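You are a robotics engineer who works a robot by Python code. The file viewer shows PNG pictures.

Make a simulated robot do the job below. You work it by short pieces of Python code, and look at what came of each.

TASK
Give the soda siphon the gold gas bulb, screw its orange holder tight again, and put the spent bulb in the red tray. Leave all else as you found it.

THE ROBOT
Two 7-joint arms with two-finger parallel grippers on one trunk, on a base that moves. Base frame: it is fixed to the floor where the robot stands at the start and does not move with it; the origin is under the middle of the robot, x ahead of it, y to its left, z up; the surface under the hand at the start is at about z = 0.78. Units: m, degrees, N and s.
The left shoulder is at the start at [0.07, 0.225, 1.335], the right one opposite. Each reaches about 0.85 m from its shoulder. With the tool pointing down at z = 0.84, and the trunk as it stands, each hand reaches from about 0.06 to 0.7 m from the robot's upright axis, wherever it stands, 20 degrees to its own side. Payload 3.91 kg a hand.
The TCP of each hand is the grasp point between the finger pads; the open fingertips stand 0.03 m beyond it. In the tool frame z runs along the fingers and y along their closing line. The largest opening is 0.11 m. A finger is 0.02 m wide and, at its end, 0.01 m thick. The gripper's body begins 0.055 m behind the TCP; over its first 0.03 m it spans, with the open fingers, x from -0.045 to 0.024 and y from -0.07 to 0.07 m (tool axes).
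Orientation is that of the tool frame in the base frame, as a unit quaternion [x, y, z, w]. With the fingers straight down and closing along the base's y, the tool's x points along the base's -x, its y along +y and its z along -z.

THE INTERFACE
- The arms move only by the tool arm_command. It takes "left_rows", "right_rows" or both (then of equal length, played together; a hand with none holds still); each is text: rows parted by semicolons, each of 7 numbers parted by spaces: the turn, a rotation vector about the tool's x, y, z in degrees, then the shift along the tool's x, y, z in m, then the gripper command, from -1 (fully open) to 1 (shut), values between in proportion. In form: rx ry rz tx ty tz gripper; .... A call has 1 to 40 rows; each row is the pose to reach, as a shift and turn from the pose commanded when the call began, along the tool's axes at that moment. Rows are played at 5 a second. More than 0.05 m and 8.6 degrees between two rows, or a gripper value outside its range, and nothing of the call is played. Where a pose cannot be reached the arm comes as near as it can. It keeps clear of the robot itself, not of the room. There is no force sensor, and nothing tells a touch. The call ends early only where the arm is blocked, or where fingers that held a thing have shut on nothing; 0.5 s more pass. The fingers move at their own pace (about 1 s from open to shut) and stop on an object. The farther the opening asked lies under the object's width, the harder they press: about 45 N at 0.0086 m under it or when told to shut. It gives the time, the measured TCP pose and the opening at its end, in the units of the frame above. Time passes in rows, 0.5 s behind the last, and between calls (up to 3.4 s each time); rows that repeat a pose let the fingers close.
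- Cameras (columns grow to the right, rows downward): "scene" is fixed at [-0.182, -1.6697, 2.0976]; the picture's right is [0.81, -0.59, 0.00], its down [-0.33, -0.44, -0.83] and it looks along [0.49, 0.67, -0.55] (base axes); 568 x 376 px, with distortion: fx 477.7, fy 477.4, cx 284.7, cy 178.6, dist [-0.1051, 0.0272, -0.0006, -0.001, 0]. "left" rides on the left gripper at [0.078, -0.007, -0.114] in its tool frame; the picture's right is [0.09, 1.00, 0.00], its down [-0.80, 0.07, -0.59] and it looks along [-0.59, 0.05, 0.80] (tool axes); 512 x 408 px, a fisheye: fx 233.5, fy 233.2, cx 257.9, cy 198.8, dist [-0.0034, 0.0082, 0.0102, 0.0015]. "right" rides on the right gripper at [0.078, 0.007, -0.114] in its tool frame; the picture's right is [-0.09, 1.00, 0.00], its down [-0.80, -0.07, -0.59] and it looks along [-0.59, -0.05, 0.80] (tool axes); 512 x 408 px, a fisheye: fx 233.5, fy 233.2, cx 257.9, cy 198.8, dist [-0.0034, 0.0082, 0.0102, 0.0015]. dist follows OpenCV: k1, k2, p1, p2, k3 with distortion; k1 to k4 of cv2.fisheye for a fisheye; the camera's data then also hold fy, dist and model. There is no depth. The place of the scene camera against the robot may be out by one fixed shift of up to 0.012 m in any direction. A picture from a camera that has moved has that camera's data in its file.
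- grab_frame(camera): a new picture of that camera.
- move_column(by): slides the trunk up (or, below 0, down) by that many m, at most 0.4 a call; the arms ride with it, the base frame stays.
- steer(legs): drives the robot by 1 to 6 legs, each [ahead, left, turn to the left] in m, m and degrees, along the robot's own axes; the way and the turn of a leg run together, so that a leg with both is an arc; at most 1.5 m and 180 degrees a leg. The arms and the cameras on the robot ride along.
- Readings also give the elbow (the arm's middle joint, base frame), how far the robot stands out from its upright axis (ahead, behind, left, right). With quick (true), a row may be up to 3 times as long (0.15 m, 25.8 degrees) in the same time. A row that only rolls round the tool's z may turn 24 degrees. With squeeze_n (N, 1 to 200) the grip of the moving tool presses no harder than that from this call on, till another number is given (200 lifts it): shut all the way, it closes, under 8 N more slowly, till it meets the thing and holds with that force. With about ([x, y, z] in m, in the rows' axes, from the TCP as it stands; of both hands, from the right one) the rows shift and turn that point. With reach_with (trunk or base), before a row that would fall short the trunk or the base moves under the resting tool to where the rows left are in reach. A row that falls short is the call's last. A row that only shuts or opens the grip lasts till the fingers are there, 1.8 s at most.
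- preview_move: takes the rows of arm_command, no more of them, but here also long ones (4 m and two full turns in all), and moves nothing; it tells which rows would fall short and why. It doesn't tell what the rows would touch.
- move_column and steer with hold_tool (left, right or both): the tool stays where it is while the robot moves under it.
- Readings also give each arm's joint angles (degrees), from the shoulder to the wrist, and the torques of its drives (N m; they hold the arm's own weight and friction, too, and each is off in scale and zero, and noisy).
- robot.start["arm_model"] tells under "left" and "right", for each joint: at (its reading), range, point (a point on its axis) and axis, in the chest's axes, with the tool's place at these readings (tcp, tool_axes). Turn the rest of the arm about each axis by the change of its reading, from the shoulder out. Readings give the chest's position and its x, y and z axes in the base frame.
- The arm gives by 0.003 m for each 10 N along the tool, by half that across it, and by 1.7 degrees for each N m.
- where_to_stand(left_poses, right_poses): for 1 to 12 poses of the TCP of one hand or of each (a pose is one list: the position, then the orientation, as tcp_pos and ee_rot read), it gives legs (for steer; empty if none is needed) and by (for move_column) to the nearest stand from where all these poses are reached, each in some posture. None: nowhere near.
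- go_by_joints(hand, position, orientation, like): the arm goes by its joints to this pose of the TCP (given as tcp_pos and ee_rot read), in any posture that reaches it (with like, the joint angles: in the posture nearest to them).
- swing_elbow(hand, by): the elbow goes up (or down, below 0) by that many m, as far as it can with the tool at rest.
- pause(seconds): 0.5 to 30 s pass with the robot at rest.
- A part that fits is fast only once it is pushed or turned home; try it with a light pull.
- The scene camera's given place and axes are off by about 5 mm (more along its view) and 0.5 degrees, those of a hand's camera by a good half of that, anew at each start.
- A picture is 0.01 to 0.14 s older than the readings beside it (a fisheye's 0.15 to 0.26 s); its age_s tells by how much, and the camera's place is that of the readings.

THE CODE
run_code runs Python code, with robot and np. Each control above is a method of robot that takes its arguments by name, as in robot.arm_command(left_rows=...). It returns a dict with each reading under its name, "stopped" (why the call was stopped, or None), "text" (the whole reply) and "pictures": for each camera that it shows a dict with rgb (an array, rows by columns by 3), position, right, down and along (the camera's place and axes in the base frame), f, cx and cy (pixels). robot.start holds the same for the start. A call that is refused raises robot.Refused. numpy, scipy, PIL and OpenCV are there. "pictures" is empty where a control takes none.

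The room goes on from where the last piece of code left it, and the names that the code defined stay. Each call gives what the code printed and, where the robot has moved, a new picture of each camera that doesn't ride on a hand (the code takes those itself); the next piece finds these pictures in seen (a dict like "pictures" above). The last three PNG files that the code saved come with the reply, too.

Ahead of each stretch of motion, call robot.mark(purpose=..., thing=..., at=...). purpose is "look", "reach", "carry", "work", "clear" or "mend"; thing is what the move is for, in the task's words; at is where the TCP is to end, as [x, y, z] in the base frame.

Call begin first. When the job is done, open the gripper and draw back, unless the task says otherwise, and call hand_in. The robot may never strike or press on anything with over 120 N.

Request:
begin()

```text
The code runs in /workdir/runs/start0.
time: 0.0
left_tcp_pos: [0.5404, 0.1859, 1.2552]
left_ee_rot: [0.0, 1.0, 0.001, 0.0]
left_opening: 0.1101
left_joint angles: [133.1, 25.2, -124.1, 82.2, -83.7, 39.3, 137.3]
left_joint torques: [15.43, -0.42, 6.95, -4.34, 0.01, -0.19, -0.13]
left_elbow: [0.2823, 0.3389, 1.5194]
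right_tcp_pos: [0.4807, -0.1782, 1.2946]
right_ee_rot: [0.0, 1.0, 0.0, 0.001]
right_opening: 0.1097
right_joint angles: [144.2, 29.3, -124.4, 95.8, -83.8, 44.5, 144.5]
right_joint torques: [14.25, -2.35, 4.34, -4.44, -0.08, 0.13, -0.08]
right_elbow: [0.233, -0.3607, 1.5494]
trunk travel left (down, up): [-0.83, 0.11]
robot x, y, heading: [-0.0003, 0.0025, 0.3]
stands out: [0.593, 0.265, 0.419, 0.436]
chest position: [0.0052, 0.0001, 1.3343]
chest axes: [[1.0, 0.0, -0.0044], [0.0, 1.0, 0.0], [0.0044, 0.0, 1.0]]
at 0 s; pictures: scene
```

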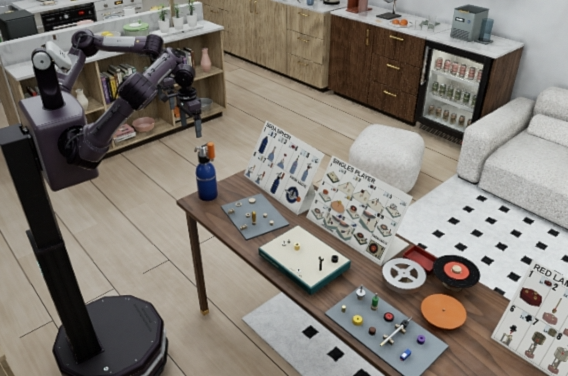

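```python
from PIL import Image
import cv2
print(robot.start.keys())
print(robot.start['arm_model'])
def save(p,name,s=2,box=None):
    im=Image.fromarray(p['rgb'])
    if box: im=im.crop(box)
    im=im.resize((int(im.width*s),int(im.height*s)),Image.LANCZOS); im.save(name)
P={}
for c in ['scene','left','right']:
    r=robot.grab_frame(camera=c); P[c]=r['pictures'][c]
    print({k:v for k,v in P[c].items() if k!='rgb'})
    save(P[c],c+'.png',2.5)
print(r['text'])
```

```text
dict_keys(['stopped', 'text', 'time', 'left_tcp_pos', 'left_ee_rot', 'left_opening', 'left_joint angles', 'left_joint torques', 'left_elbow', 'right_tcp_pos', 'right_ee_rot', 'right_opening', 'right_joint angles', 'right_joint torques', 'right_elbow', 'trunk travel left (down, up)', 'robot x, y, heading', 'stands out', 'chest position', 'chest axes', 'pictures', 'arm_model'])
{'left': {'at': [133.12, 25.24, -124.08, 82.15, -83.75, 39.29, 137.3], 'range': [[-66.0, 170.0], [-23.0, 147.0], [-147.0, 147.0], [2.0, 144.0], [-84.0, 84.0], [-115.0, 115.0], [-172.0, 172.0]], 'point': [[0.0642, 0.1551, 0.0005], [0.0642, 0.2251, 0.0005], [0.1234, 0.2634, 0.0564], [0.2743, 0.338, 0.1835], [0.4923, 0.1536, 0.1739], [0.5277, 0.1858, 0.1161], [0.5281, 0.1858, 0.0611]], 'axis': [[0.0, -1.0, 0.0], [-0.6867, 0.0, 0.727], [-0.6576, -0.4264, -0.6211], [0.395, 0.5069, -0.7662], [-0.5638, -0.5247, -0.6378], [-0.678, 0.7351, -0.0054], [-0.0081, -0.0001, 1.0]], 'slides': [False, False, False, False, False, False, False], 'tcp': [0.5292, 0.1858, -0.0739], 'tool_axes': [[-1.0, 0.0002, -0.0081], [0.0002, 1.0, 0.0001], [0.0081, 0.0001, -1.0]]}, 'right': {'at': [144.2, 29.28, -124.43, 95.78, -83.79, 44.53, 144.47], 'range': [[-66.0, 170.0], [-23.0, 147.0], [-147.0, 147.0], [2.0, 144.0], [-84.0, 84.0], [-115.0, 115.0], [-172.0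, 172.0]], 'point': [[0.0642, -0.1549, 0.0005], [0.0642, -0.2249, 0.0005], [0.1098, -0.269, 0.0644], [0.2302, -0.3573, 0.2134], [0.4241, -0.1475, 0.2069], [0.4673, -0.1781, 0.1538], [0.4678, -0.1781, 0.0988]], 'axis': [[0.0, -1.0, 0.0], [0.8136, 0.0, -0.5815], [0.5072, -0.4891, 0.7096], [-0.5103, 0.4931, 0.7046], [0.5746, -0.4141, 0.706], [0.581, 0.8139, 0.0046], [0.0081, -0.0002, -1.0]], 'slides': [False, False, False, False, False, False, False], 'tcp': [0.4689, -0.1781, -0.0362], 'tool_axes': [[-1.0, -0.0001, -0.0081], [-0.0001, 1.0, -0.0002], [0.0081, -0.0002, -1.0]]}}
{'position': array([-0.182 , -1.6697,  2.0976]), 'right': array([ 0.8064, -0.5914,  0.    ]), 'down': array([-0.326 , -0.4445, -0.8343]), 'along': array([ 0.4934,  0.6728, -0.5513]), 'f': 477.7, 'cx': 284.7, 'cy': 178.6, 'fy': 477.4, 'dist': array([-0.1051,  0.0272, -0.0006, -0.001 ,  0.    ]), 'model': 'radial', 'age_s': 0.12}
{'position': array([0.4609, 0.1786, 1.3705]), 'right': array([-9.040e-02,  9.959e-01, -1.000e-04]), 'down': array([0.8011, 0.0727, 0.5942]), 'along': array([ 0.5918,  0.0536, -0.8044]), 'f': 233.5, 'cx': 257.9, 'cy': 198.8, 'fy': 233.2, 'dist': array([-0.0034,  0.0082,  0.0102,  0.0015]), 'model': 'fisheye', 'age_s': 0.2}
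{'position': array([ 0.4036, -0.1725,  1.4083]), 'right': array([8.730e-02, 9.961e-01, 2.000e-04]), 'down': array([ 0.801 , -0.0703,  0.5946]), 'along': array([ 0.5924, -0.0518, -0.804 ]), 'f': 233.5, 'cx': 257.9, 'cy': 198.8, 'fy': 233.2, 'dist': array([-0.0034,  0.0082,  0.0102,  0.0015]), 'model': 'fisheye', 'age_s': 0.176}
taken
at 0 s; pictures: scene.png, left.png, right.png
```

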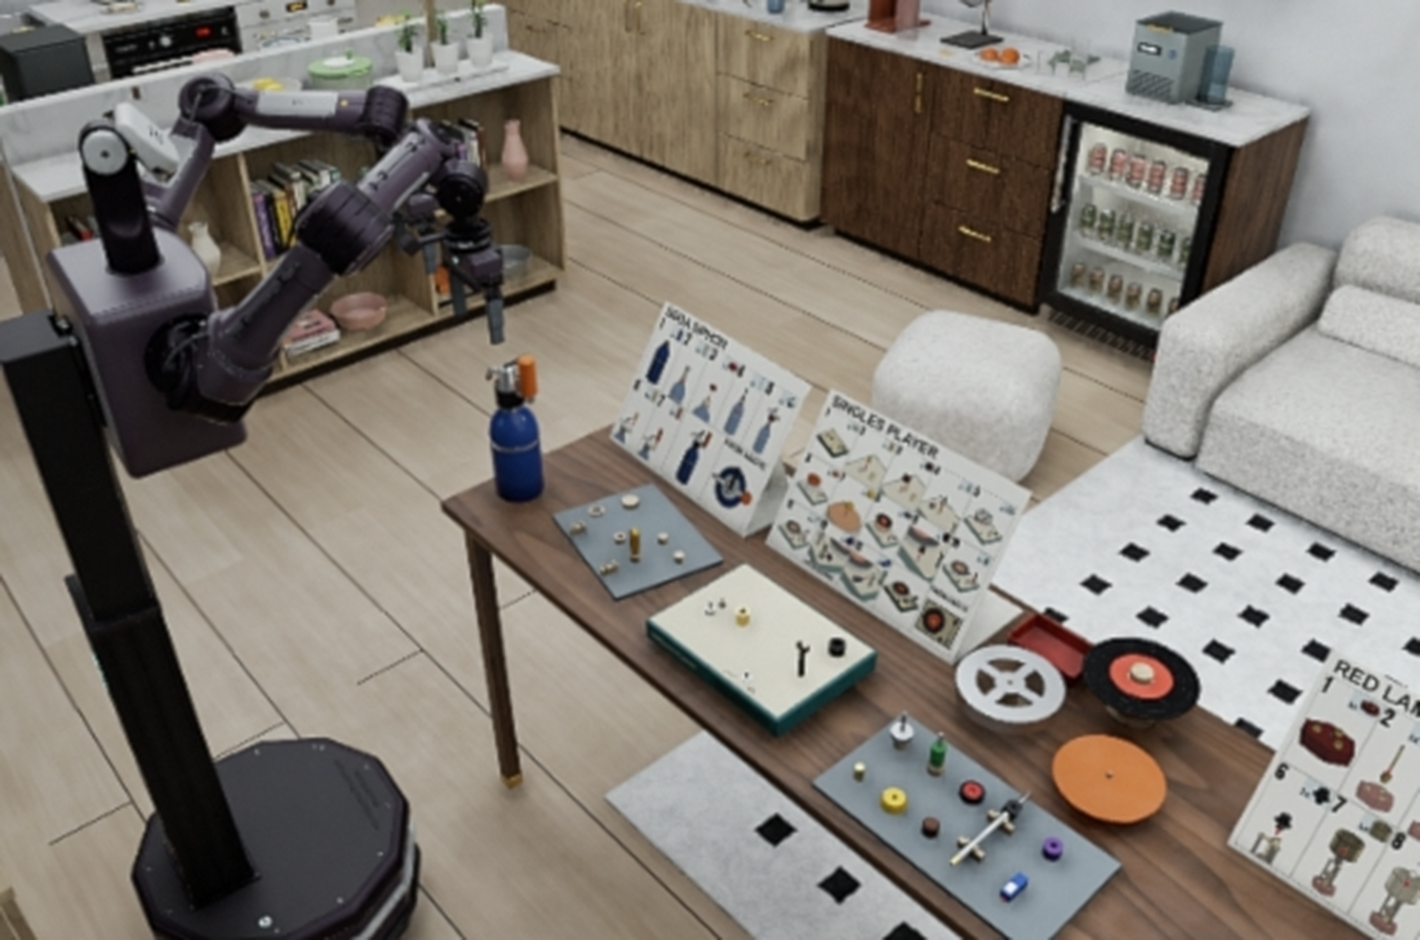

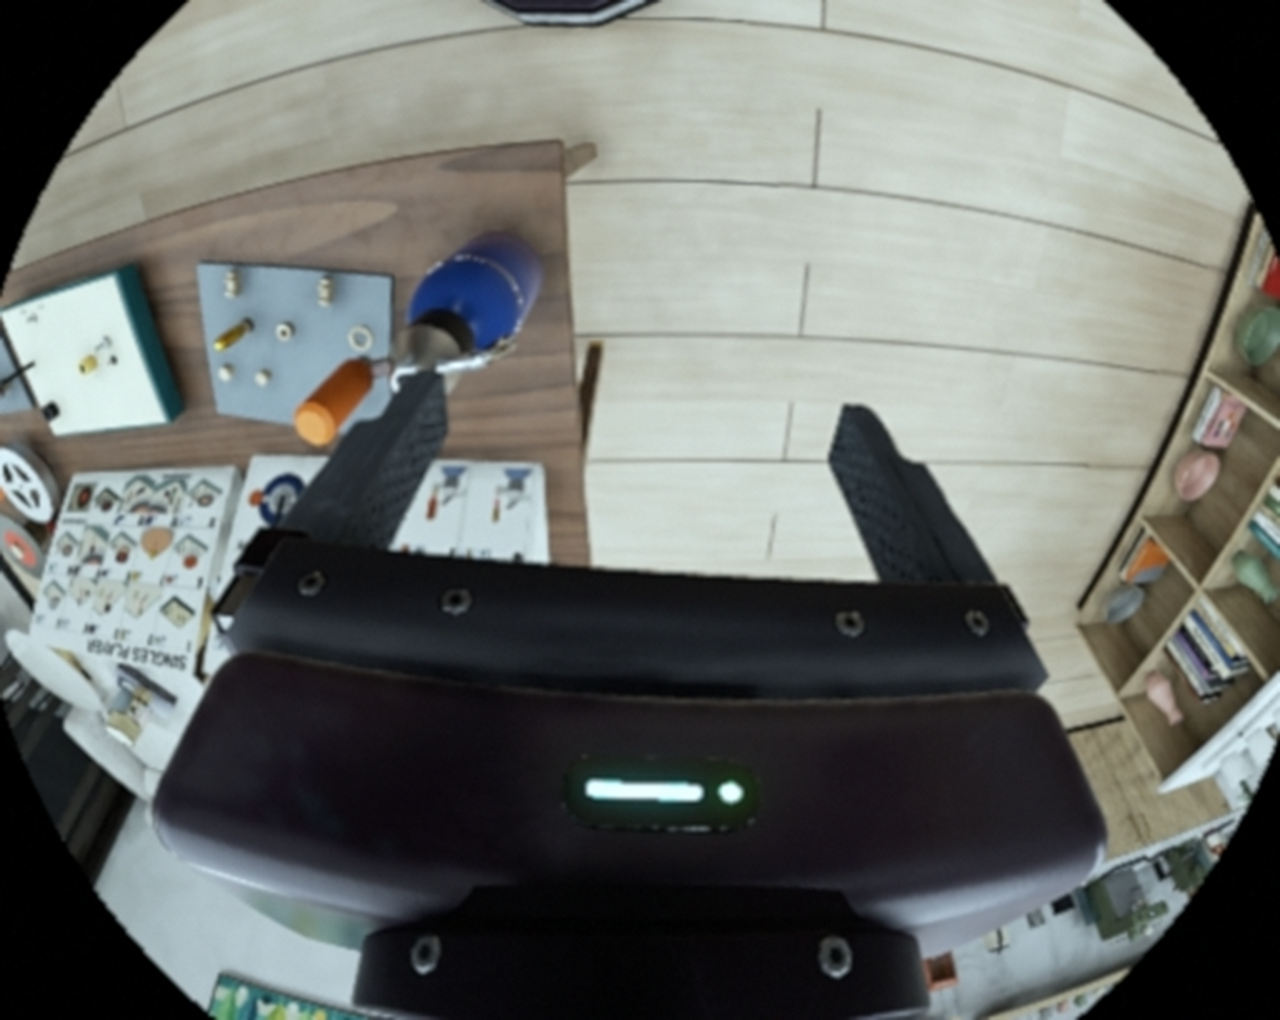

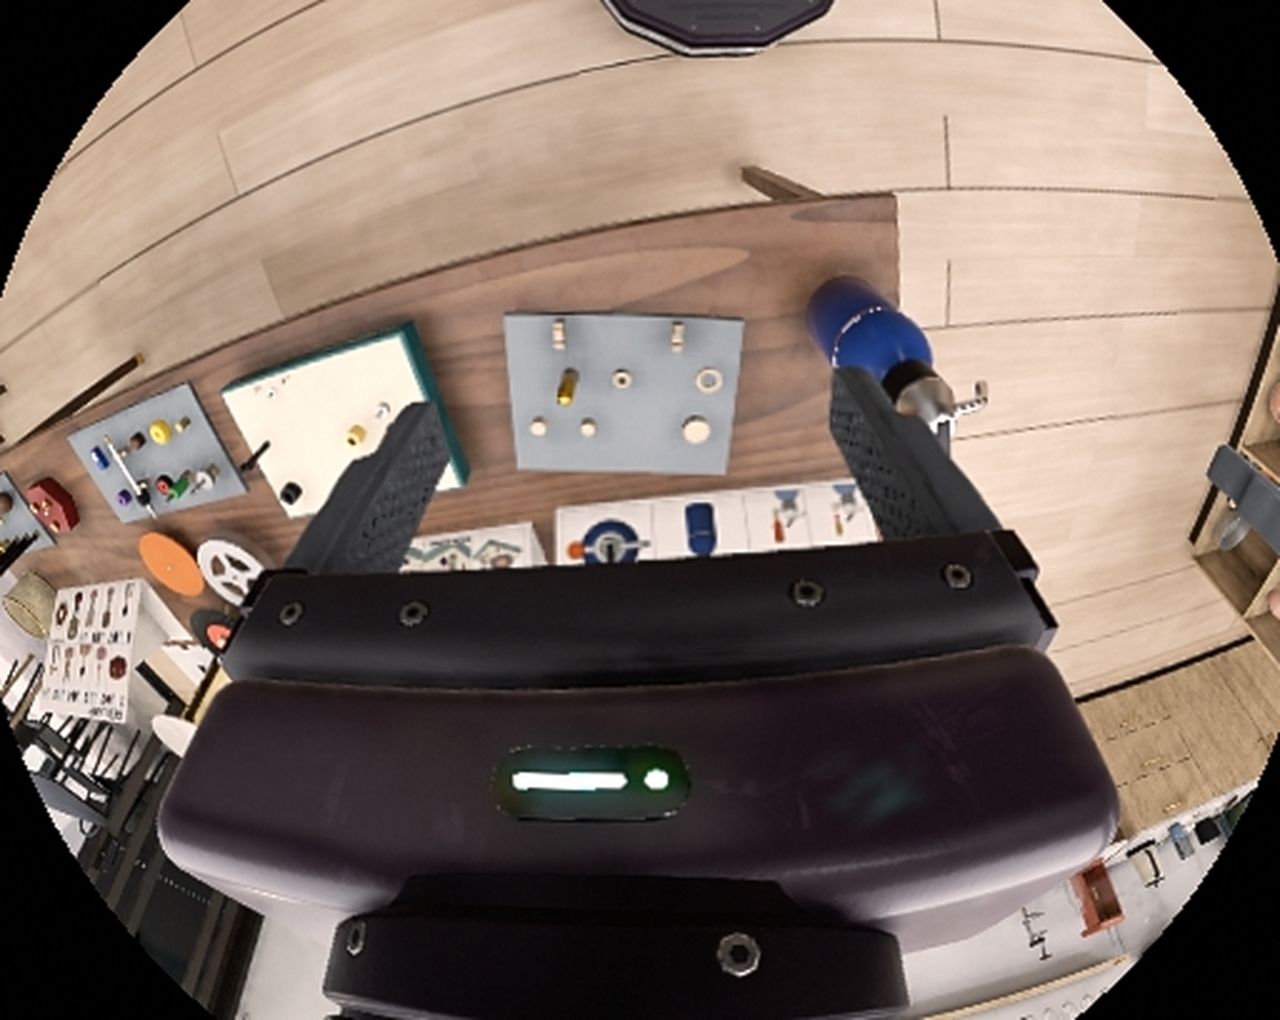

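```python
save(P['scene'],'a.png',8,(180,110,335,250))
save(P['left'],'b.png',7,(70,80,230,235))
save(P['right'],'c.png',6,(190,100,410,235))
```

```text
at 0 s; pictures: a.png, b.png, c.png
```

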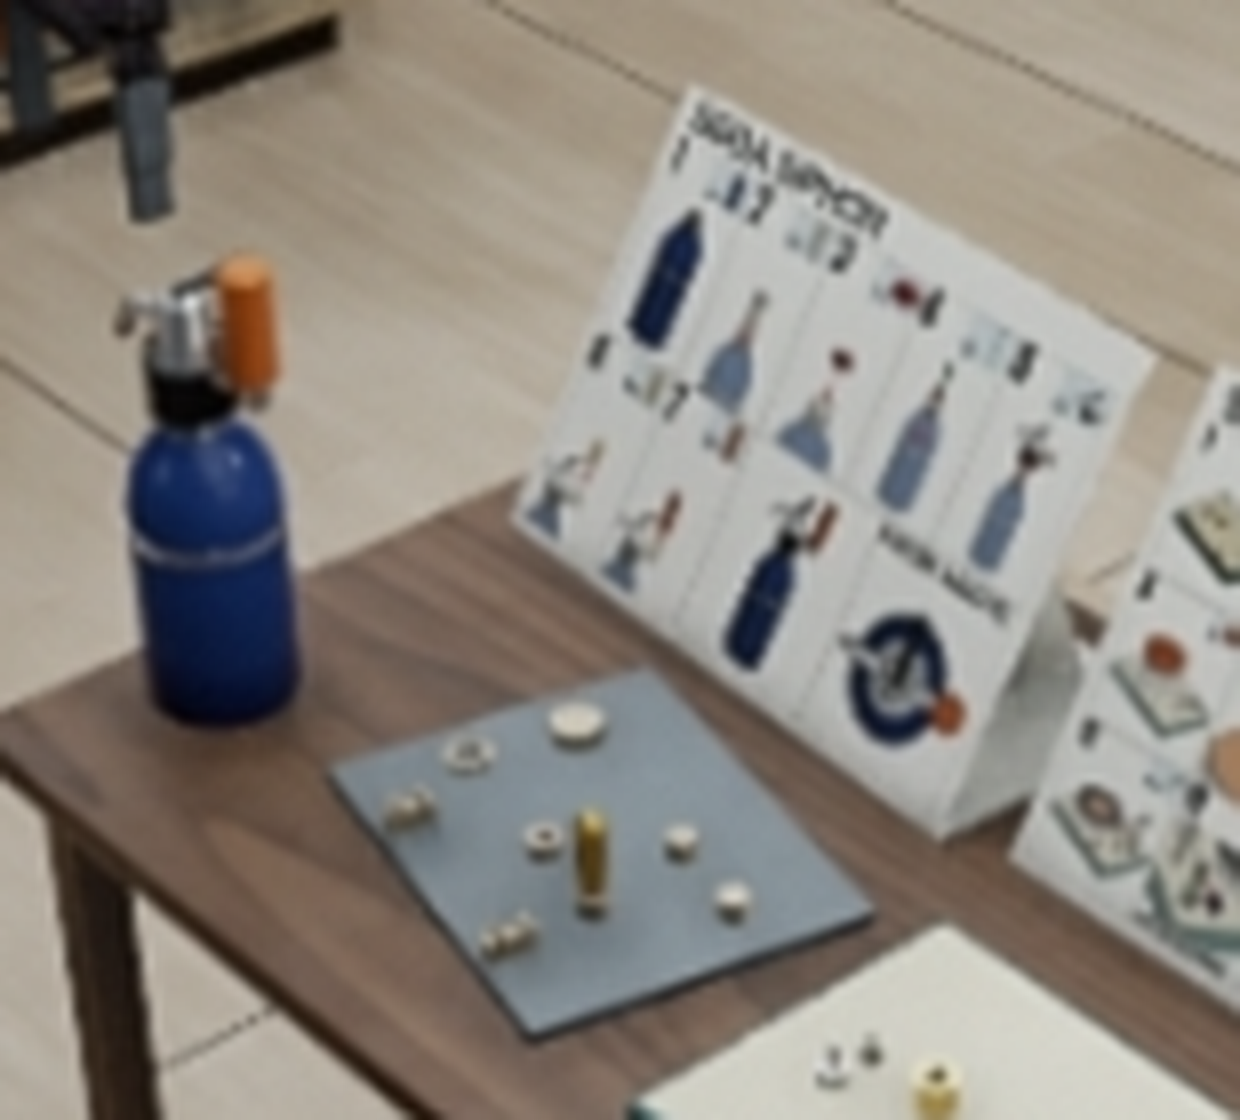

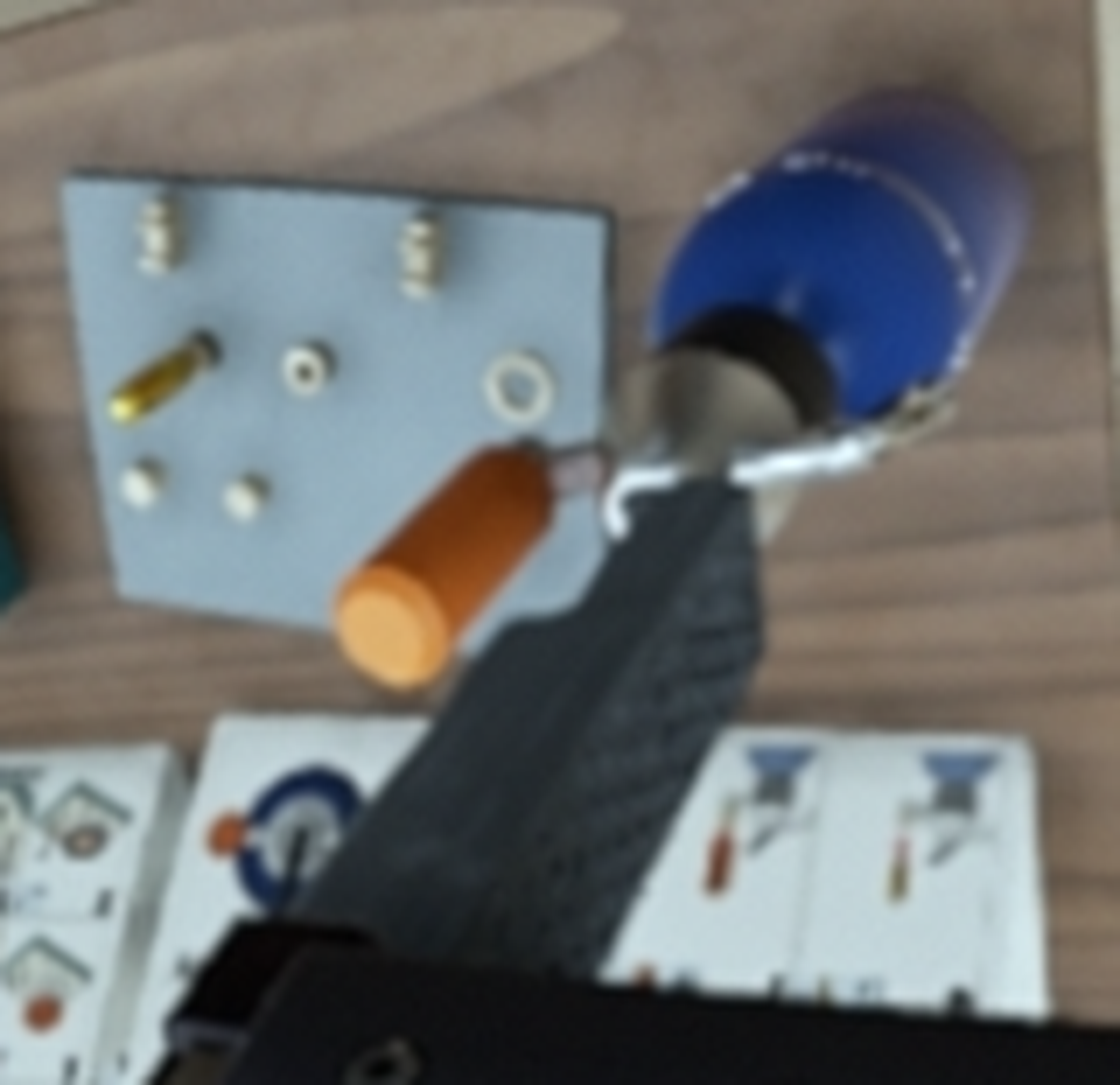

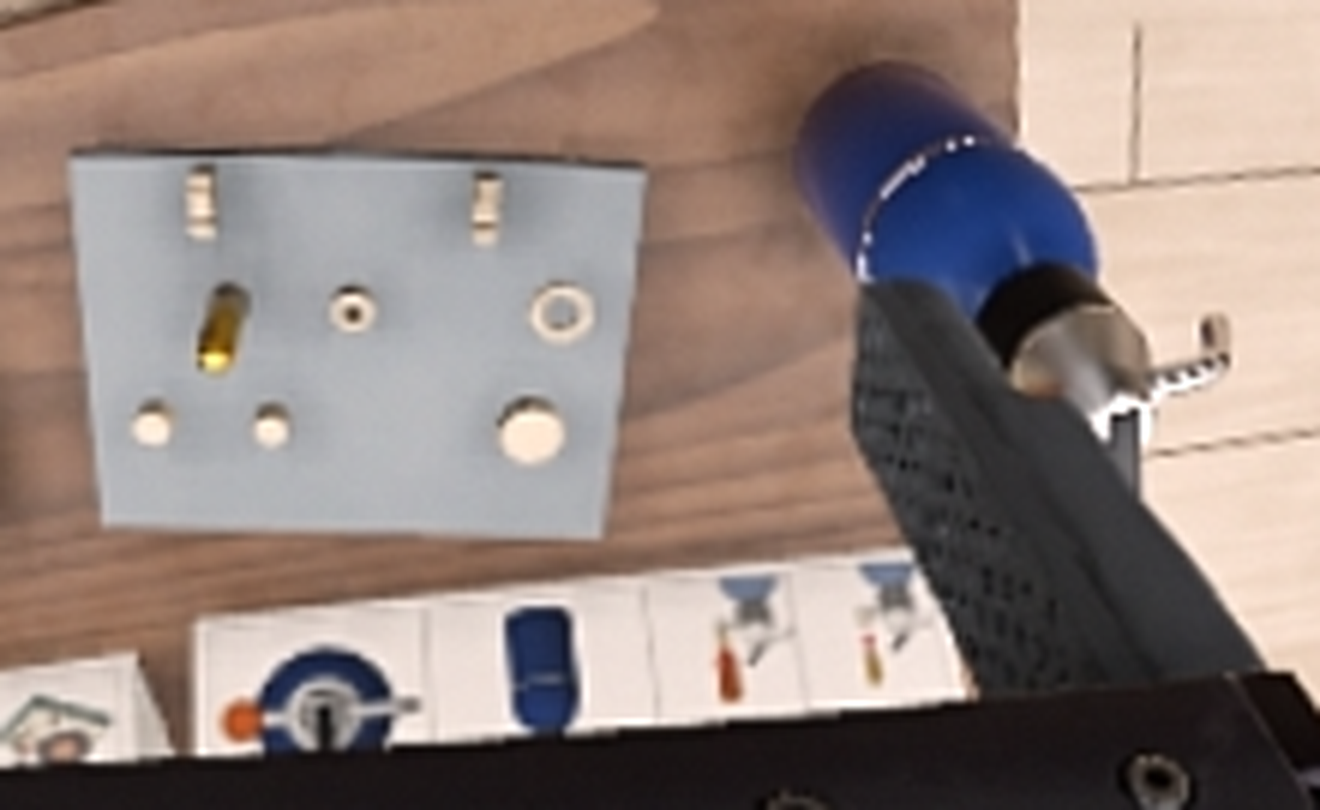

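```python
from scipy.spatial.transform import Rotation as Rot
from scipy.optimize import least_squares
np.set_printoptions(precision=4,suppress=True)
def Kmat(p): return np.array([[p['f'],0,p['cx']],[0,p['fy'],p['cy']],[0,0,1.]])
def Rc(p): return np.array([p['right'],p['down'],p['along']]).T
def ray(p,u,v):
    pt=np.array([[[u,v]]],float)
    if p['model']=='fisheye':
        x=(u-p['cx'])/p['f']; y=(v-p['cy'])/p['fy']; td=np.hypot(x,y); k=p['dist']; t=td
        for _ in range(20):
            f=t*(1+k[0]*t**2+k[1]*t**4+k[2]*t**6+k[3]*t**8)-td
            t-=f/(1+3*k[0]*t**2+5*k[1]*t**4+7*k[2]*t**6+9*k[3]*t**8)
        d=np.array([np.sin(t)*x/max(td,1e-9),np.sin(t)*y/max(td,1e-9),np.cos(t)])
    else:
        n=cv2.undistortPoints(pt,Kmat(p),np.array(p['dist']))[0,0]; d=np.array([n[0],n[1],1]); d/=np.linalg.norm(d)
    d=Rc(p)@d
    return np.array(p['position']),d/np.linalg.norm(d)
def proj(p,X):
    X=np.atleast_2d(np.array(X,float)); c=(X-p['position'])@Rc(p)
    if p['model']=='fisheye':
        r=np.hypot(c[:,0],c[:,1]); t=np.arctan2(r,c[:,2]); k=p['dist']
        td=t*(1+k[0]*t**2+k[1]*t**4+k[2]*t**6+k[3]*t**8); r=np.maximum(r,1e-12)
        return np.c_[p['cx']+p['f']*td*c[:,0]/r,p['cy']+p['fy']*td*c[:,1]/r]
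    return cv2.projectPoints(c,np.zeros(3),np.zeros(3),Kmat(p),np.array(p['dist']))[0][:,0]
def onz(p,u,v,z):
    o,d=ray(p,u,v); return o+d*(z-o[2])/d[2]
def tri(*obs):
    A=np.zeros((3,3));b=np.zeros(3);R=[]
    for p,u,v in obs:
        o,d=ray(p,u,v); M=np.eye(3)-np.outer(d,d); A+=M;b+=M@o;R.append((o,M))
    X=np.linalg.solve(A,b)
    return X,[round(float(np.linalg.norm(M@(X-o))),4) for o,M in R]
S=lambda x,y:(P['scene'],180+x/8-.5,110+y/8-.5)
L=lambda x,y:(P['left'],70+x/7-.5,80+y/7-.5)
Rr=lambda x,y:(P['right'],190+x/6-.5,100+y/6-.5)
print('holder top',tri(S(245,270),L(388,628)))
print('gold top',tri(S(590,815),L(122,408),Rr(214,358)),tri(L(122,408),Rr(214,358)))
print('ring small',tri(S(543,835),L(305,371),Rr(353,313)),tri(L(305,371),Rr(353,313)))
print('ring big',tri(S(468,752),L(518,388),Rr(562,313)),tri(L(518,388),Rr(562,313)))
print('peg1',tri(S(732,895),L(140,484),Rr(152,427)))
print('peg2',tri(S(680,836),L(242,499),Rr(271,428)))
print('disc',tri(S(577,718),Rr(531,434)))
for n,a in dict(c1=(S(533,1035),L(62,180),Rr(70,158)),c2=(S(328,767),L(610,215),Rr(645,170)),c3=(S(875,910),L(118,595),Rr(103,525))).items(): print(n,tri(*a))
print('table corner',tri((P['scene'],442/2.5,502/2.5),(P['left'],561/2.5,141/2.5),(P['right'],895/2.5,195/2.5)))
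print('spout',tri(S(122,330),Rr(1213,320)))
for u,v in [(1008,636),(1040,613),(1098,648),(1066,678)]: print('tray',onz(P['scene'],u/2.5,v/2.5,0.80))
save(P['scene'],'a.png',8,(360,210,500,330))
save(P['left'],'b.png',10,(0,160,80,260))
save(P['right'],'c.png',10,(40,200,130,290))
```

```text
holder top (array([ 0.6314, -0.0137,  1.0834]), [0.0018, 0.0018])
gold top (array([ 0.6719, -0.2808,  0.8558]), [0.0017, 0.0018, 0.0024]) (array([ 0.6753, -0.2843,  0.8498]), [0.0003, 0.0003])
ring small (array([ 0.679 , -0.2213,  0.803 ]), [0.0031, 0.0018, 0.0033]) (array([ 0.6832, -0.2244,  0.7965]), [0.0008, 0.0008])
ring big (array([ 0.6904, -0.1225,  0.7962]), [0.0029, 0.0014, 0.0029]) (array([ 0.6941, -0.1242,  0.7911]), [0.0008, 0.0008])
peg1 (array([ 0.731 , -0.3279,  0.804 ]), [0.002, 0.0022, 0.0033])
peg2 (array([ 0.7376, -0.2686,  0.8046]), [0.0023, 0.0019, 0.0028])
disc (array([ 0.7505, -0.1429,  0.807 ]), [0.0018, 0.0018])
c1 (array([ 0.591 , -0.3467,  0.7892]), [0.0023, 0.0011, 0.0021])
c2 (array([ 0.6223, -0.0791,  0.7879]), [0.0026, 0.0019, 0.0039])
c3 (array([ 0.7952, -0.3708,  0.7917]), [0.0018, 0.0012, 0.0017])
table corner (array([0.4822, 0.0987, 0.7698]), [0.0005, 0.0008, 0.0012])
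spout (array([0.6027, 0.0918, 1.006 ]), [0.002, 0.002])
tray [ 1.0362 -0.8112  0.8   ]
tray [ 1.1205 -0.8051  0.8   ]
tray [ 1.1306 -0.9177  0.8   ]
tray [ 1.0366 -0.931   0.8   ]
at 0 s; pictures: a.png, b.png, c.png
```

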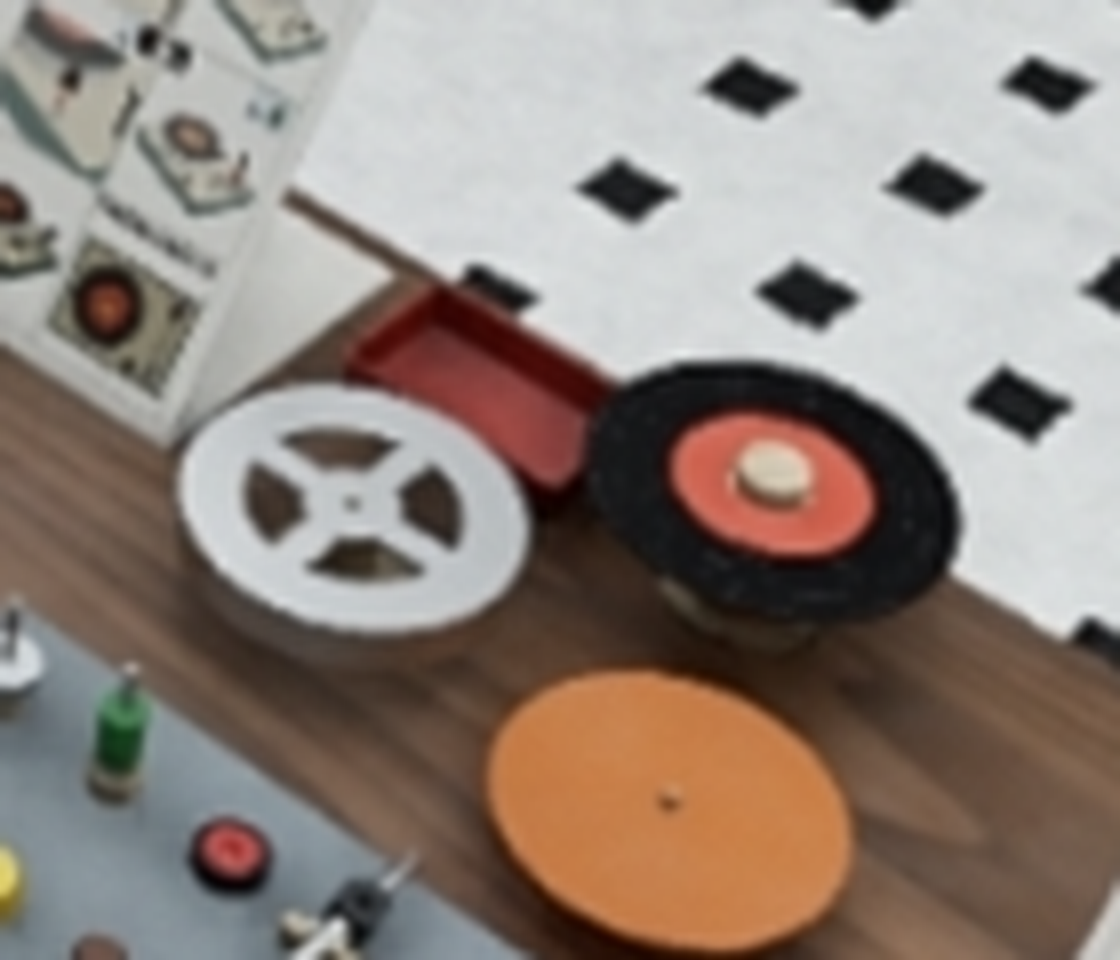

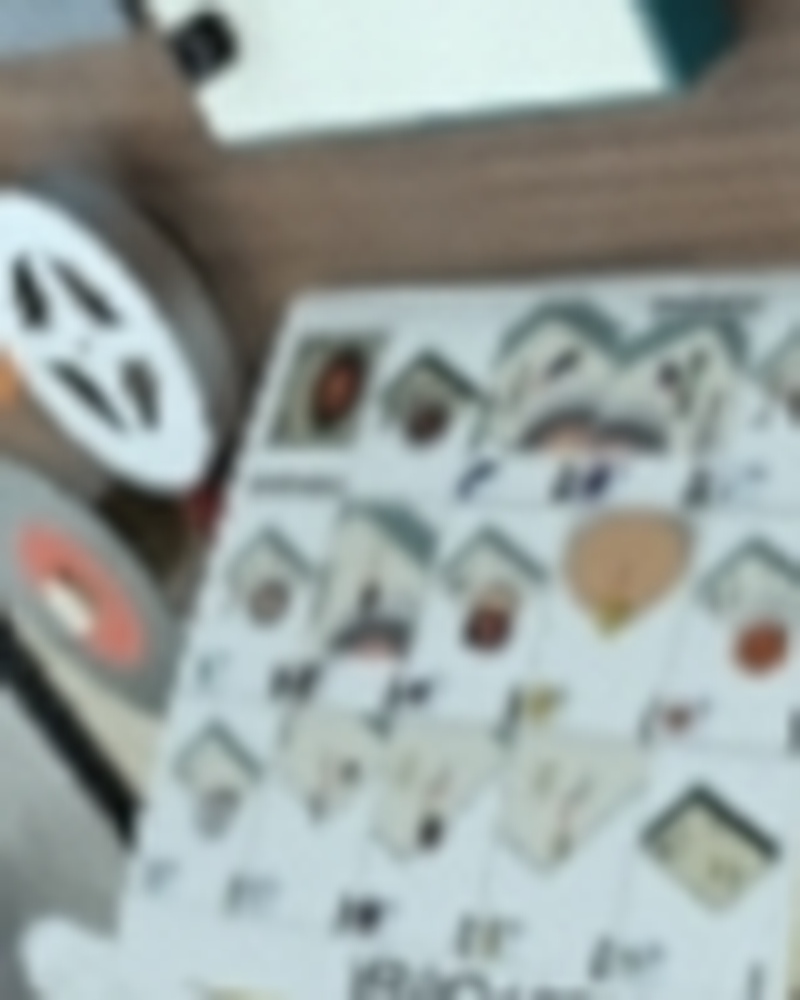

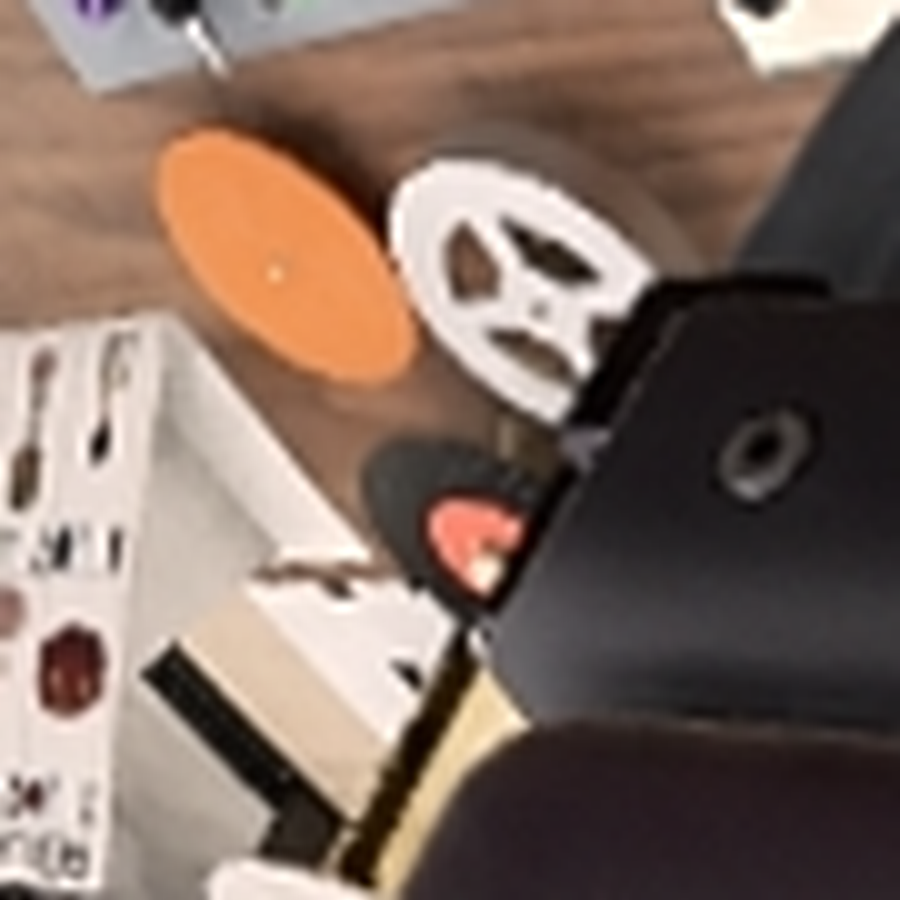

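```python
from PIL import ImageDraw
def circ(c,r,n=48):
    a=np.linspace(0,2*np.pi,n); return np.c_[c[0]+r*np.cos(a),c[1]+r*np.sin(a),np.full(n,c[2])]
def over(p,name,box,s,curves=(),pts=(),grid=False,gamma=1.0):
    rgb=p['rgb']
    if gamma!=1: rgb=(255*(rgb/255.)**gamma).astype(np.uint8)
    im=Image.fromarray(rgb).crop(box); im=im.resize((int(im.width*s),int(im.height*s)),Image.BICUBIC)
    d=ImageDraw.Draw(im)
    for cv in curves:
        uv=(proj(p,cv)+.5-np.array(box[:2]))*s
        d.line([tuple(x) for x in uv],fill=(0,255,0),width=1)
    for X in pts:
        u,v=((proj(p,X)+.5-np.array(box[:2]))*s)[0]
        d.line([(u-6,v),(u+6,v)],fill=(255,0,255)); d.line([(u,v-6),(u,v+6)],fill=(255,0,255))
    if grid:
        for u in range(box[0],box[2]):
            if u%10==0: x=(u+.5-box[0])*s; d.line([(x,0),(x,8)],fill=(255,0,0)); d.text((x+2,8),str(u),fill=(255,0,0))
        for v in range(box[1],box[3]):
            if v%10==0: y=(v+.5-box[1])*s; d.line([(0,y),(8,y)],fill=(255,0,0)); d.text((10,y-4),str(v),fill=(255,0,0))
    im.save(name)
def avg(c,n=6):
    ps=[robot.grab_frame(camera=c)['pictures'][c] for _ in range(n)]
    p=dict(ps[-1]); p['rgb']=np.mean([q['rgb'] for q in ps],0).round().astype(np.uint8); return p
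q=avg('scene',3); print(np.abs(q['rgb'].astype(int)-P['scene']['rgb']).mean())
sx,sy=0.618,0.030
cur=[circ((sx,sy,z),r) for z,r in [(0.78,.046),(0.89,.046),(0.98,.024),(1.005,.024),(1.045,.018)]]+[circ((0.6314,-0.0137,z),0.014) for z in (1.08,1.01)]
over(P['scene'],'a.png',(180,135,235,210),14,cur,grid=True)
over(P['left'],'b.png',(110,85,225,190),10,cur,grid=True)
over(P['right'],'c.png',(310,100,410,200),10,cur,grid=True)
```

```text
0.6642115547897313
at 0 s; pictures: a.png, b.png, c.png
```

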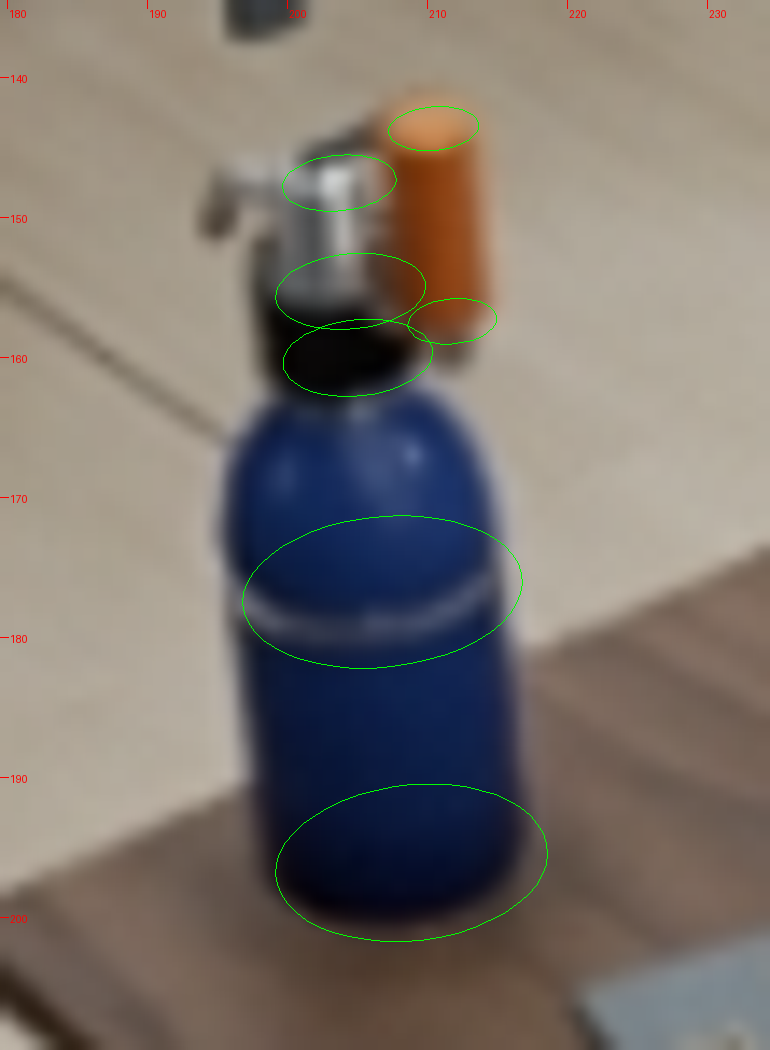

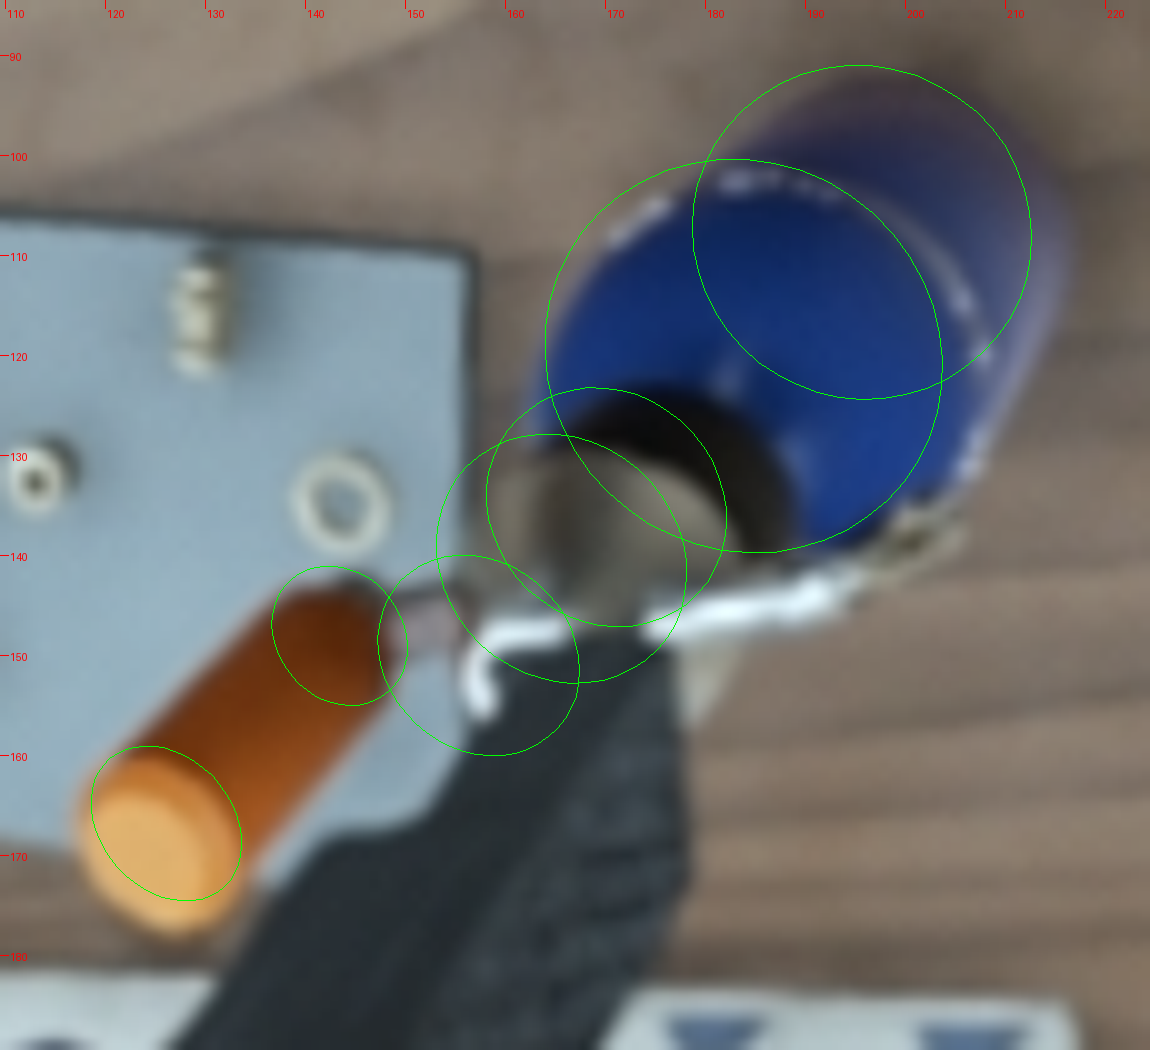

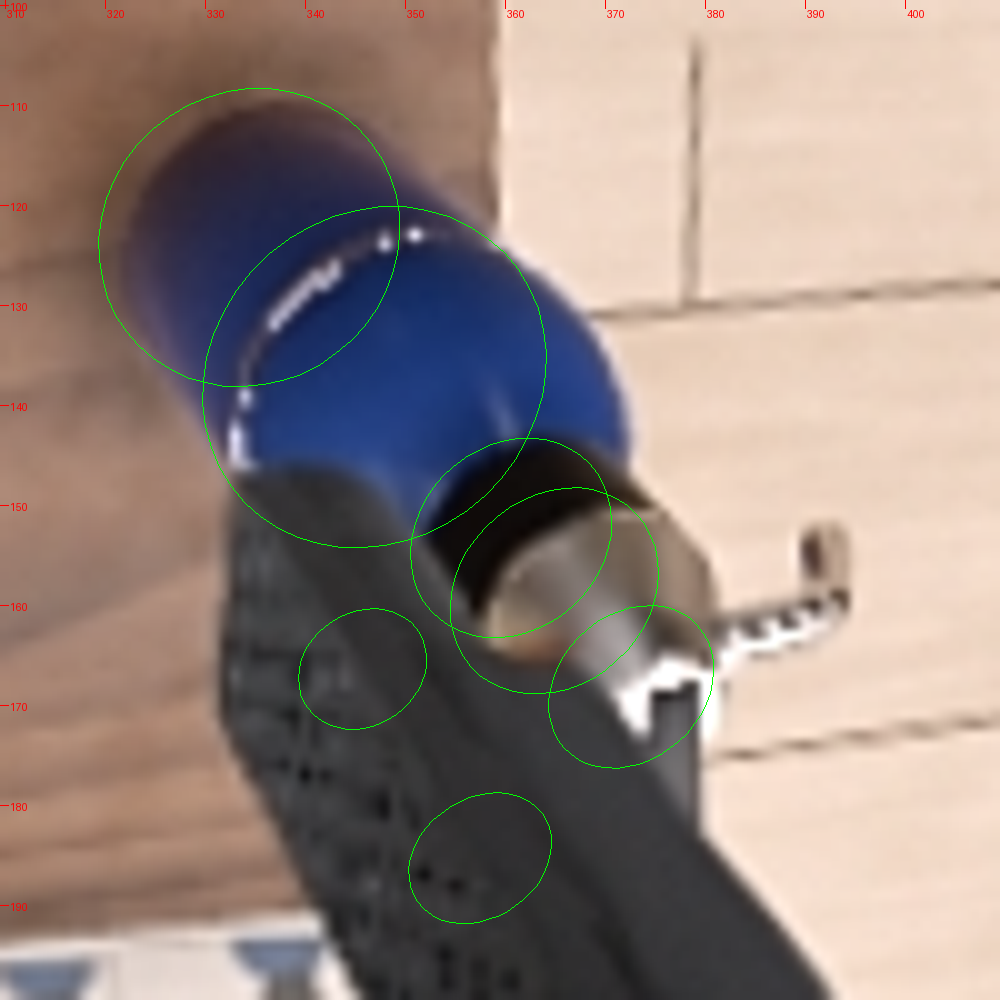

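```python
AM=robot.start['arm_model']
def fk(h,q,full=False):
    m=AM[h]; R=np.eye(3); t=np.zeros(3); pts=[]
    for i in range(7):
        a=np.array(m['axis'][i]); a=a/np.linalg.norm(a); p=np.array(m['point'][i])
        pts.append(R@p+t)
        Ri=Rot.from_rotvec(a*np.radians(q[i]-m['at'][i])).as_matrix()
        t=R@(p-Ri@p)+t; R=R@Ri
    out=(R@np.array(m['tcp'])+t, R@np.array(m['tool_axes']).T)
    return out+(pts,) if full else out
def ik(h,pos,R,chest,q0,w=0.002):
    m=AM[h]; lo,hi=np.array(m['range']).T
    def f(q):
        p,Rq=fk(h,q); return np.r_[(p+chest-pos)*100,Rot.from_matrix(R.T@Rq).as_rotvec()*30,w*(q-q0)]
    s=least_squares(f,np.clip(q0,lo+.1,hi-.1),bounds=(lo,hi)); return s.x.round(0),np.linalg.norm(s.fun[:6]).round(3)
def Rdown(yaw): return Rot.from_euler('z',yaw,degrees=True).as_matrix()@np.diag([-1.,1,-1])
def Rside(psi,pitch=0): # fingers along azimuth psi, pitched down by pitch; camera underneath
    return Rot.from_euler('z',psi,degrees=True).as_matrix()@Rot.from_euler('y',-(90-pitch),degrees=True).as_matrix()@np.diag([-1.,1,-1])
print(Rside(0))
pose=lambda p,R:[float(x) for x in list(p)+list(Rot.from_matrix(R).as_quat())]
print(robot.where_to_stand(left_poses=[pose((0.61,0.04,0.915),Rside(-15))],right_poses=[pose((0.631,-0.014,1.07),Rdown(0)),pose((0.631,-0.014,1.17),Rdown(0)),pose((0.675,-0.283,0.845),Rdown(0)),pose((0.68,-0.22,0.845),Rdown(0))])['text'])
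print(robot.where_to_stand(right_poses=[pose((1.08,-0.87,0.85),Rdown(0))])['text'])
for dx,dz in [(0,0),(0.08,0),(0.13,0),(0.13,-0.1),(0,-0.15)]:
    ch=np.array([0.0052+dx,0,1.3343+dz]); print(dx,dz)
    for h,p,R in [('left',(0.61,0.04,0.915),Rside(-15)),('left',(0.52,0.065,0.93),Rside(-15)),('right',(0.631,-0.014,1.07),Rdown(0)),('right',(0.631,-0.014,1.17),Rdown(0)),('right',(0.675,-0.283,0.845),Rdown(0))]:
        print('  ',h,p,ik(h,np.array(p),R,ch,np.array(AM[h]['at'])))
sx,sy=0.620,0.039
prof=[(0.785,.046),(0.90,.047),(0.925,.046),(0.95,0.036),(0.97,.025),(1.0,.025),(1.04,.015)]
cur=[circ((sx,sy,z),r) for z,r in prof]+[circ((0.6325,-0.0137,z),0.015) for z in (1.082,1.012)]
over(P['scene'],'a.png',(150,60,235,210),8,cur,grid=True,gamma=0.7)
over(P['left'],'b.png',(110,85,225,190),10,cur,grid=True)
over(P['right'],'c.png',(310,100,410,200),10,cur,grid=True)
print('base front',onz(P['right'],715/2.5,55/2.5,0.15),onz(P['left'],570/2.5,25/2.5,0.15))
for u,v in [(442,502),(700,722),(955,938)]: print('edge',onz(P['scene'],u/2.5,v/2.5,0.78))
print('leg',onz(P['scene'],512/2.5,785/2.5,0))
```

```text
[[-0.  0.  1.]
 [ 0.  1.  0.]
 [-1.  0. -0.]]
legs: [[0.15, 0.0, 0.0]]
by: -0.1
legs: [[0.525, -0.45, 0.0]]
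by: -0.2
0 0
   left (0.61, 0.04, 0.915) (array([  51.,   14., -125.,   57.,   63.,  -33.,   76.]), np.float64(0.003))
   left (0.52, 0.065, 0.93) (array([  82.,   -2., -147.,   94.,  -28.,  -97.,  172.]), np.float64(7.931))
   right (0.631, -0.014, 1.07) (array([ 104.,  -14., -144.,   41.,  -56.,   51.,  154.]), np.float64(0.003))
   right (0.631, -0.014, 1.17) (array([ 115.,  -15., -147.,   42.,  -60.,   63.,  152.]), np.float64(0.004))
   right (0.675, -0.283, 0.845) (array([  70.,    5., -147.,   12.,  -41.,   45.,  130.]), np.float64(3.02))
0.08 0
   left (0.61, 0.04, 0.915) (array([  80.,   -5., -147.,   88.,  -28.,  -94.,  172.]), np.float64(7.682))
   left (0.52, 0.065, 0.93) (array([  78.,   -0., -147.,  102.,  -31., -109.,  172.]), np.float64(6.537))
   right (0.631, -0.014, 1.07) (array([ 109.,    1., -124.,   71.,  -64.,   29.,  160.]), np.float64(0.001))
   right (0.631, -0.014, 1.17) (array([ 120.,    1., -123.,   70.,  -71.,   39.,  157.]), np.float64(0.001))
   right (0.675, -0.283, 0.845) (array([  82.,   18., -141.,   46.,  -42.,   27.,  134.]), np.float64(0.002))
0.13 0
   left (0.61, 0.04, 0.915) (array([  78.,   -4., -147.,   94.,  -29., -101.,  172.]), np.float64(6.715))
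   left (0.52, 0.065, 0.93) (array([  74.,    0., -147.,  106.,  -32., -115.,  172.]), np.float64(5.834))
   right (0.631, -0.014, 1.07) (array([ 112.,    7., -121.,   85.,  -64.,   24.,  168.]), np.float64(0.0))
   right (0.631, -0.014, 1.17) (array([ 123.,    8., -117.,   85.,  -70.,   34.,  166.]), np.float64(0.0))
   right (0.675, -0.283, 0.845) (array([  87.,   27., -139.,   65.,  -42.,   16.,  136.]), np.float64(0.001))
0.13 -0.1
   left (0.61, 0.04, 0.915) (array([  94.,   -0., -147.,  110.,  -27., -102.,  172.]), np.float64(3.392))
   left (0.52, 0.065, 0.93) (array([  90.,    5., -147.,  124.,  -30., -115.,  172.]), np.float64(2.558))
   right (0.631, -0.014, 1.07) (array([ 123.,    8., -117.,   85.,  -70.,   34.,  166.]), np.float64(0.0))
   right (0.631, -0.014, 1.17) (array([ 133.,    5., -117.,   78.,  -79.,   47.,  158.]), np.float64(0.0))
   right (0.675, -0.283, 0.845) (array([ 102.,   33., -139.,   79.,  -50.,   18.,  137.]), np.float64(0.001))
0 -0.15
   left (0.61, 0.04, 0.915) (array([  75.,   26., -131.,   91.,   63.,  -47.,   69.]), np.float64(0.004))
   left (0.52, 0.065, 0.93) (array([ 107.,    5., -147.,  117.,  -26.,  -94.,  172.]), np.float64(3.7))
   right (0.631, -0.014, 1.07) (array([ 118.,  -17., -147.,   37.,  -69.,   67.,  143.]), np.float64(0.629))
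   right (0.631, -0.014, 1.17) (array([ 130.,  -15., -147.,   43.,  -68.,   73.,  144.]), np.float64(3.195))
   right (0.675, -0.283, 0.845) (array([  87.,    6., -147.,   19.,  -60.,   51.,  119.]), np.float64(0.184))
base front [ 0.2616 -0.0208  0.15  ] [0.2608 0.0179 0.15  ]
edge [0.4767 0.0852 0.78  ]
edge [ 0.5426 -0.6521  0.78  ]
edge [ 0.5829 -1.1415  0.78  ]
leg [0.5171 0.042  0.    ]
at 0 s; pictures: scene, a.png, b.png, c.png
```

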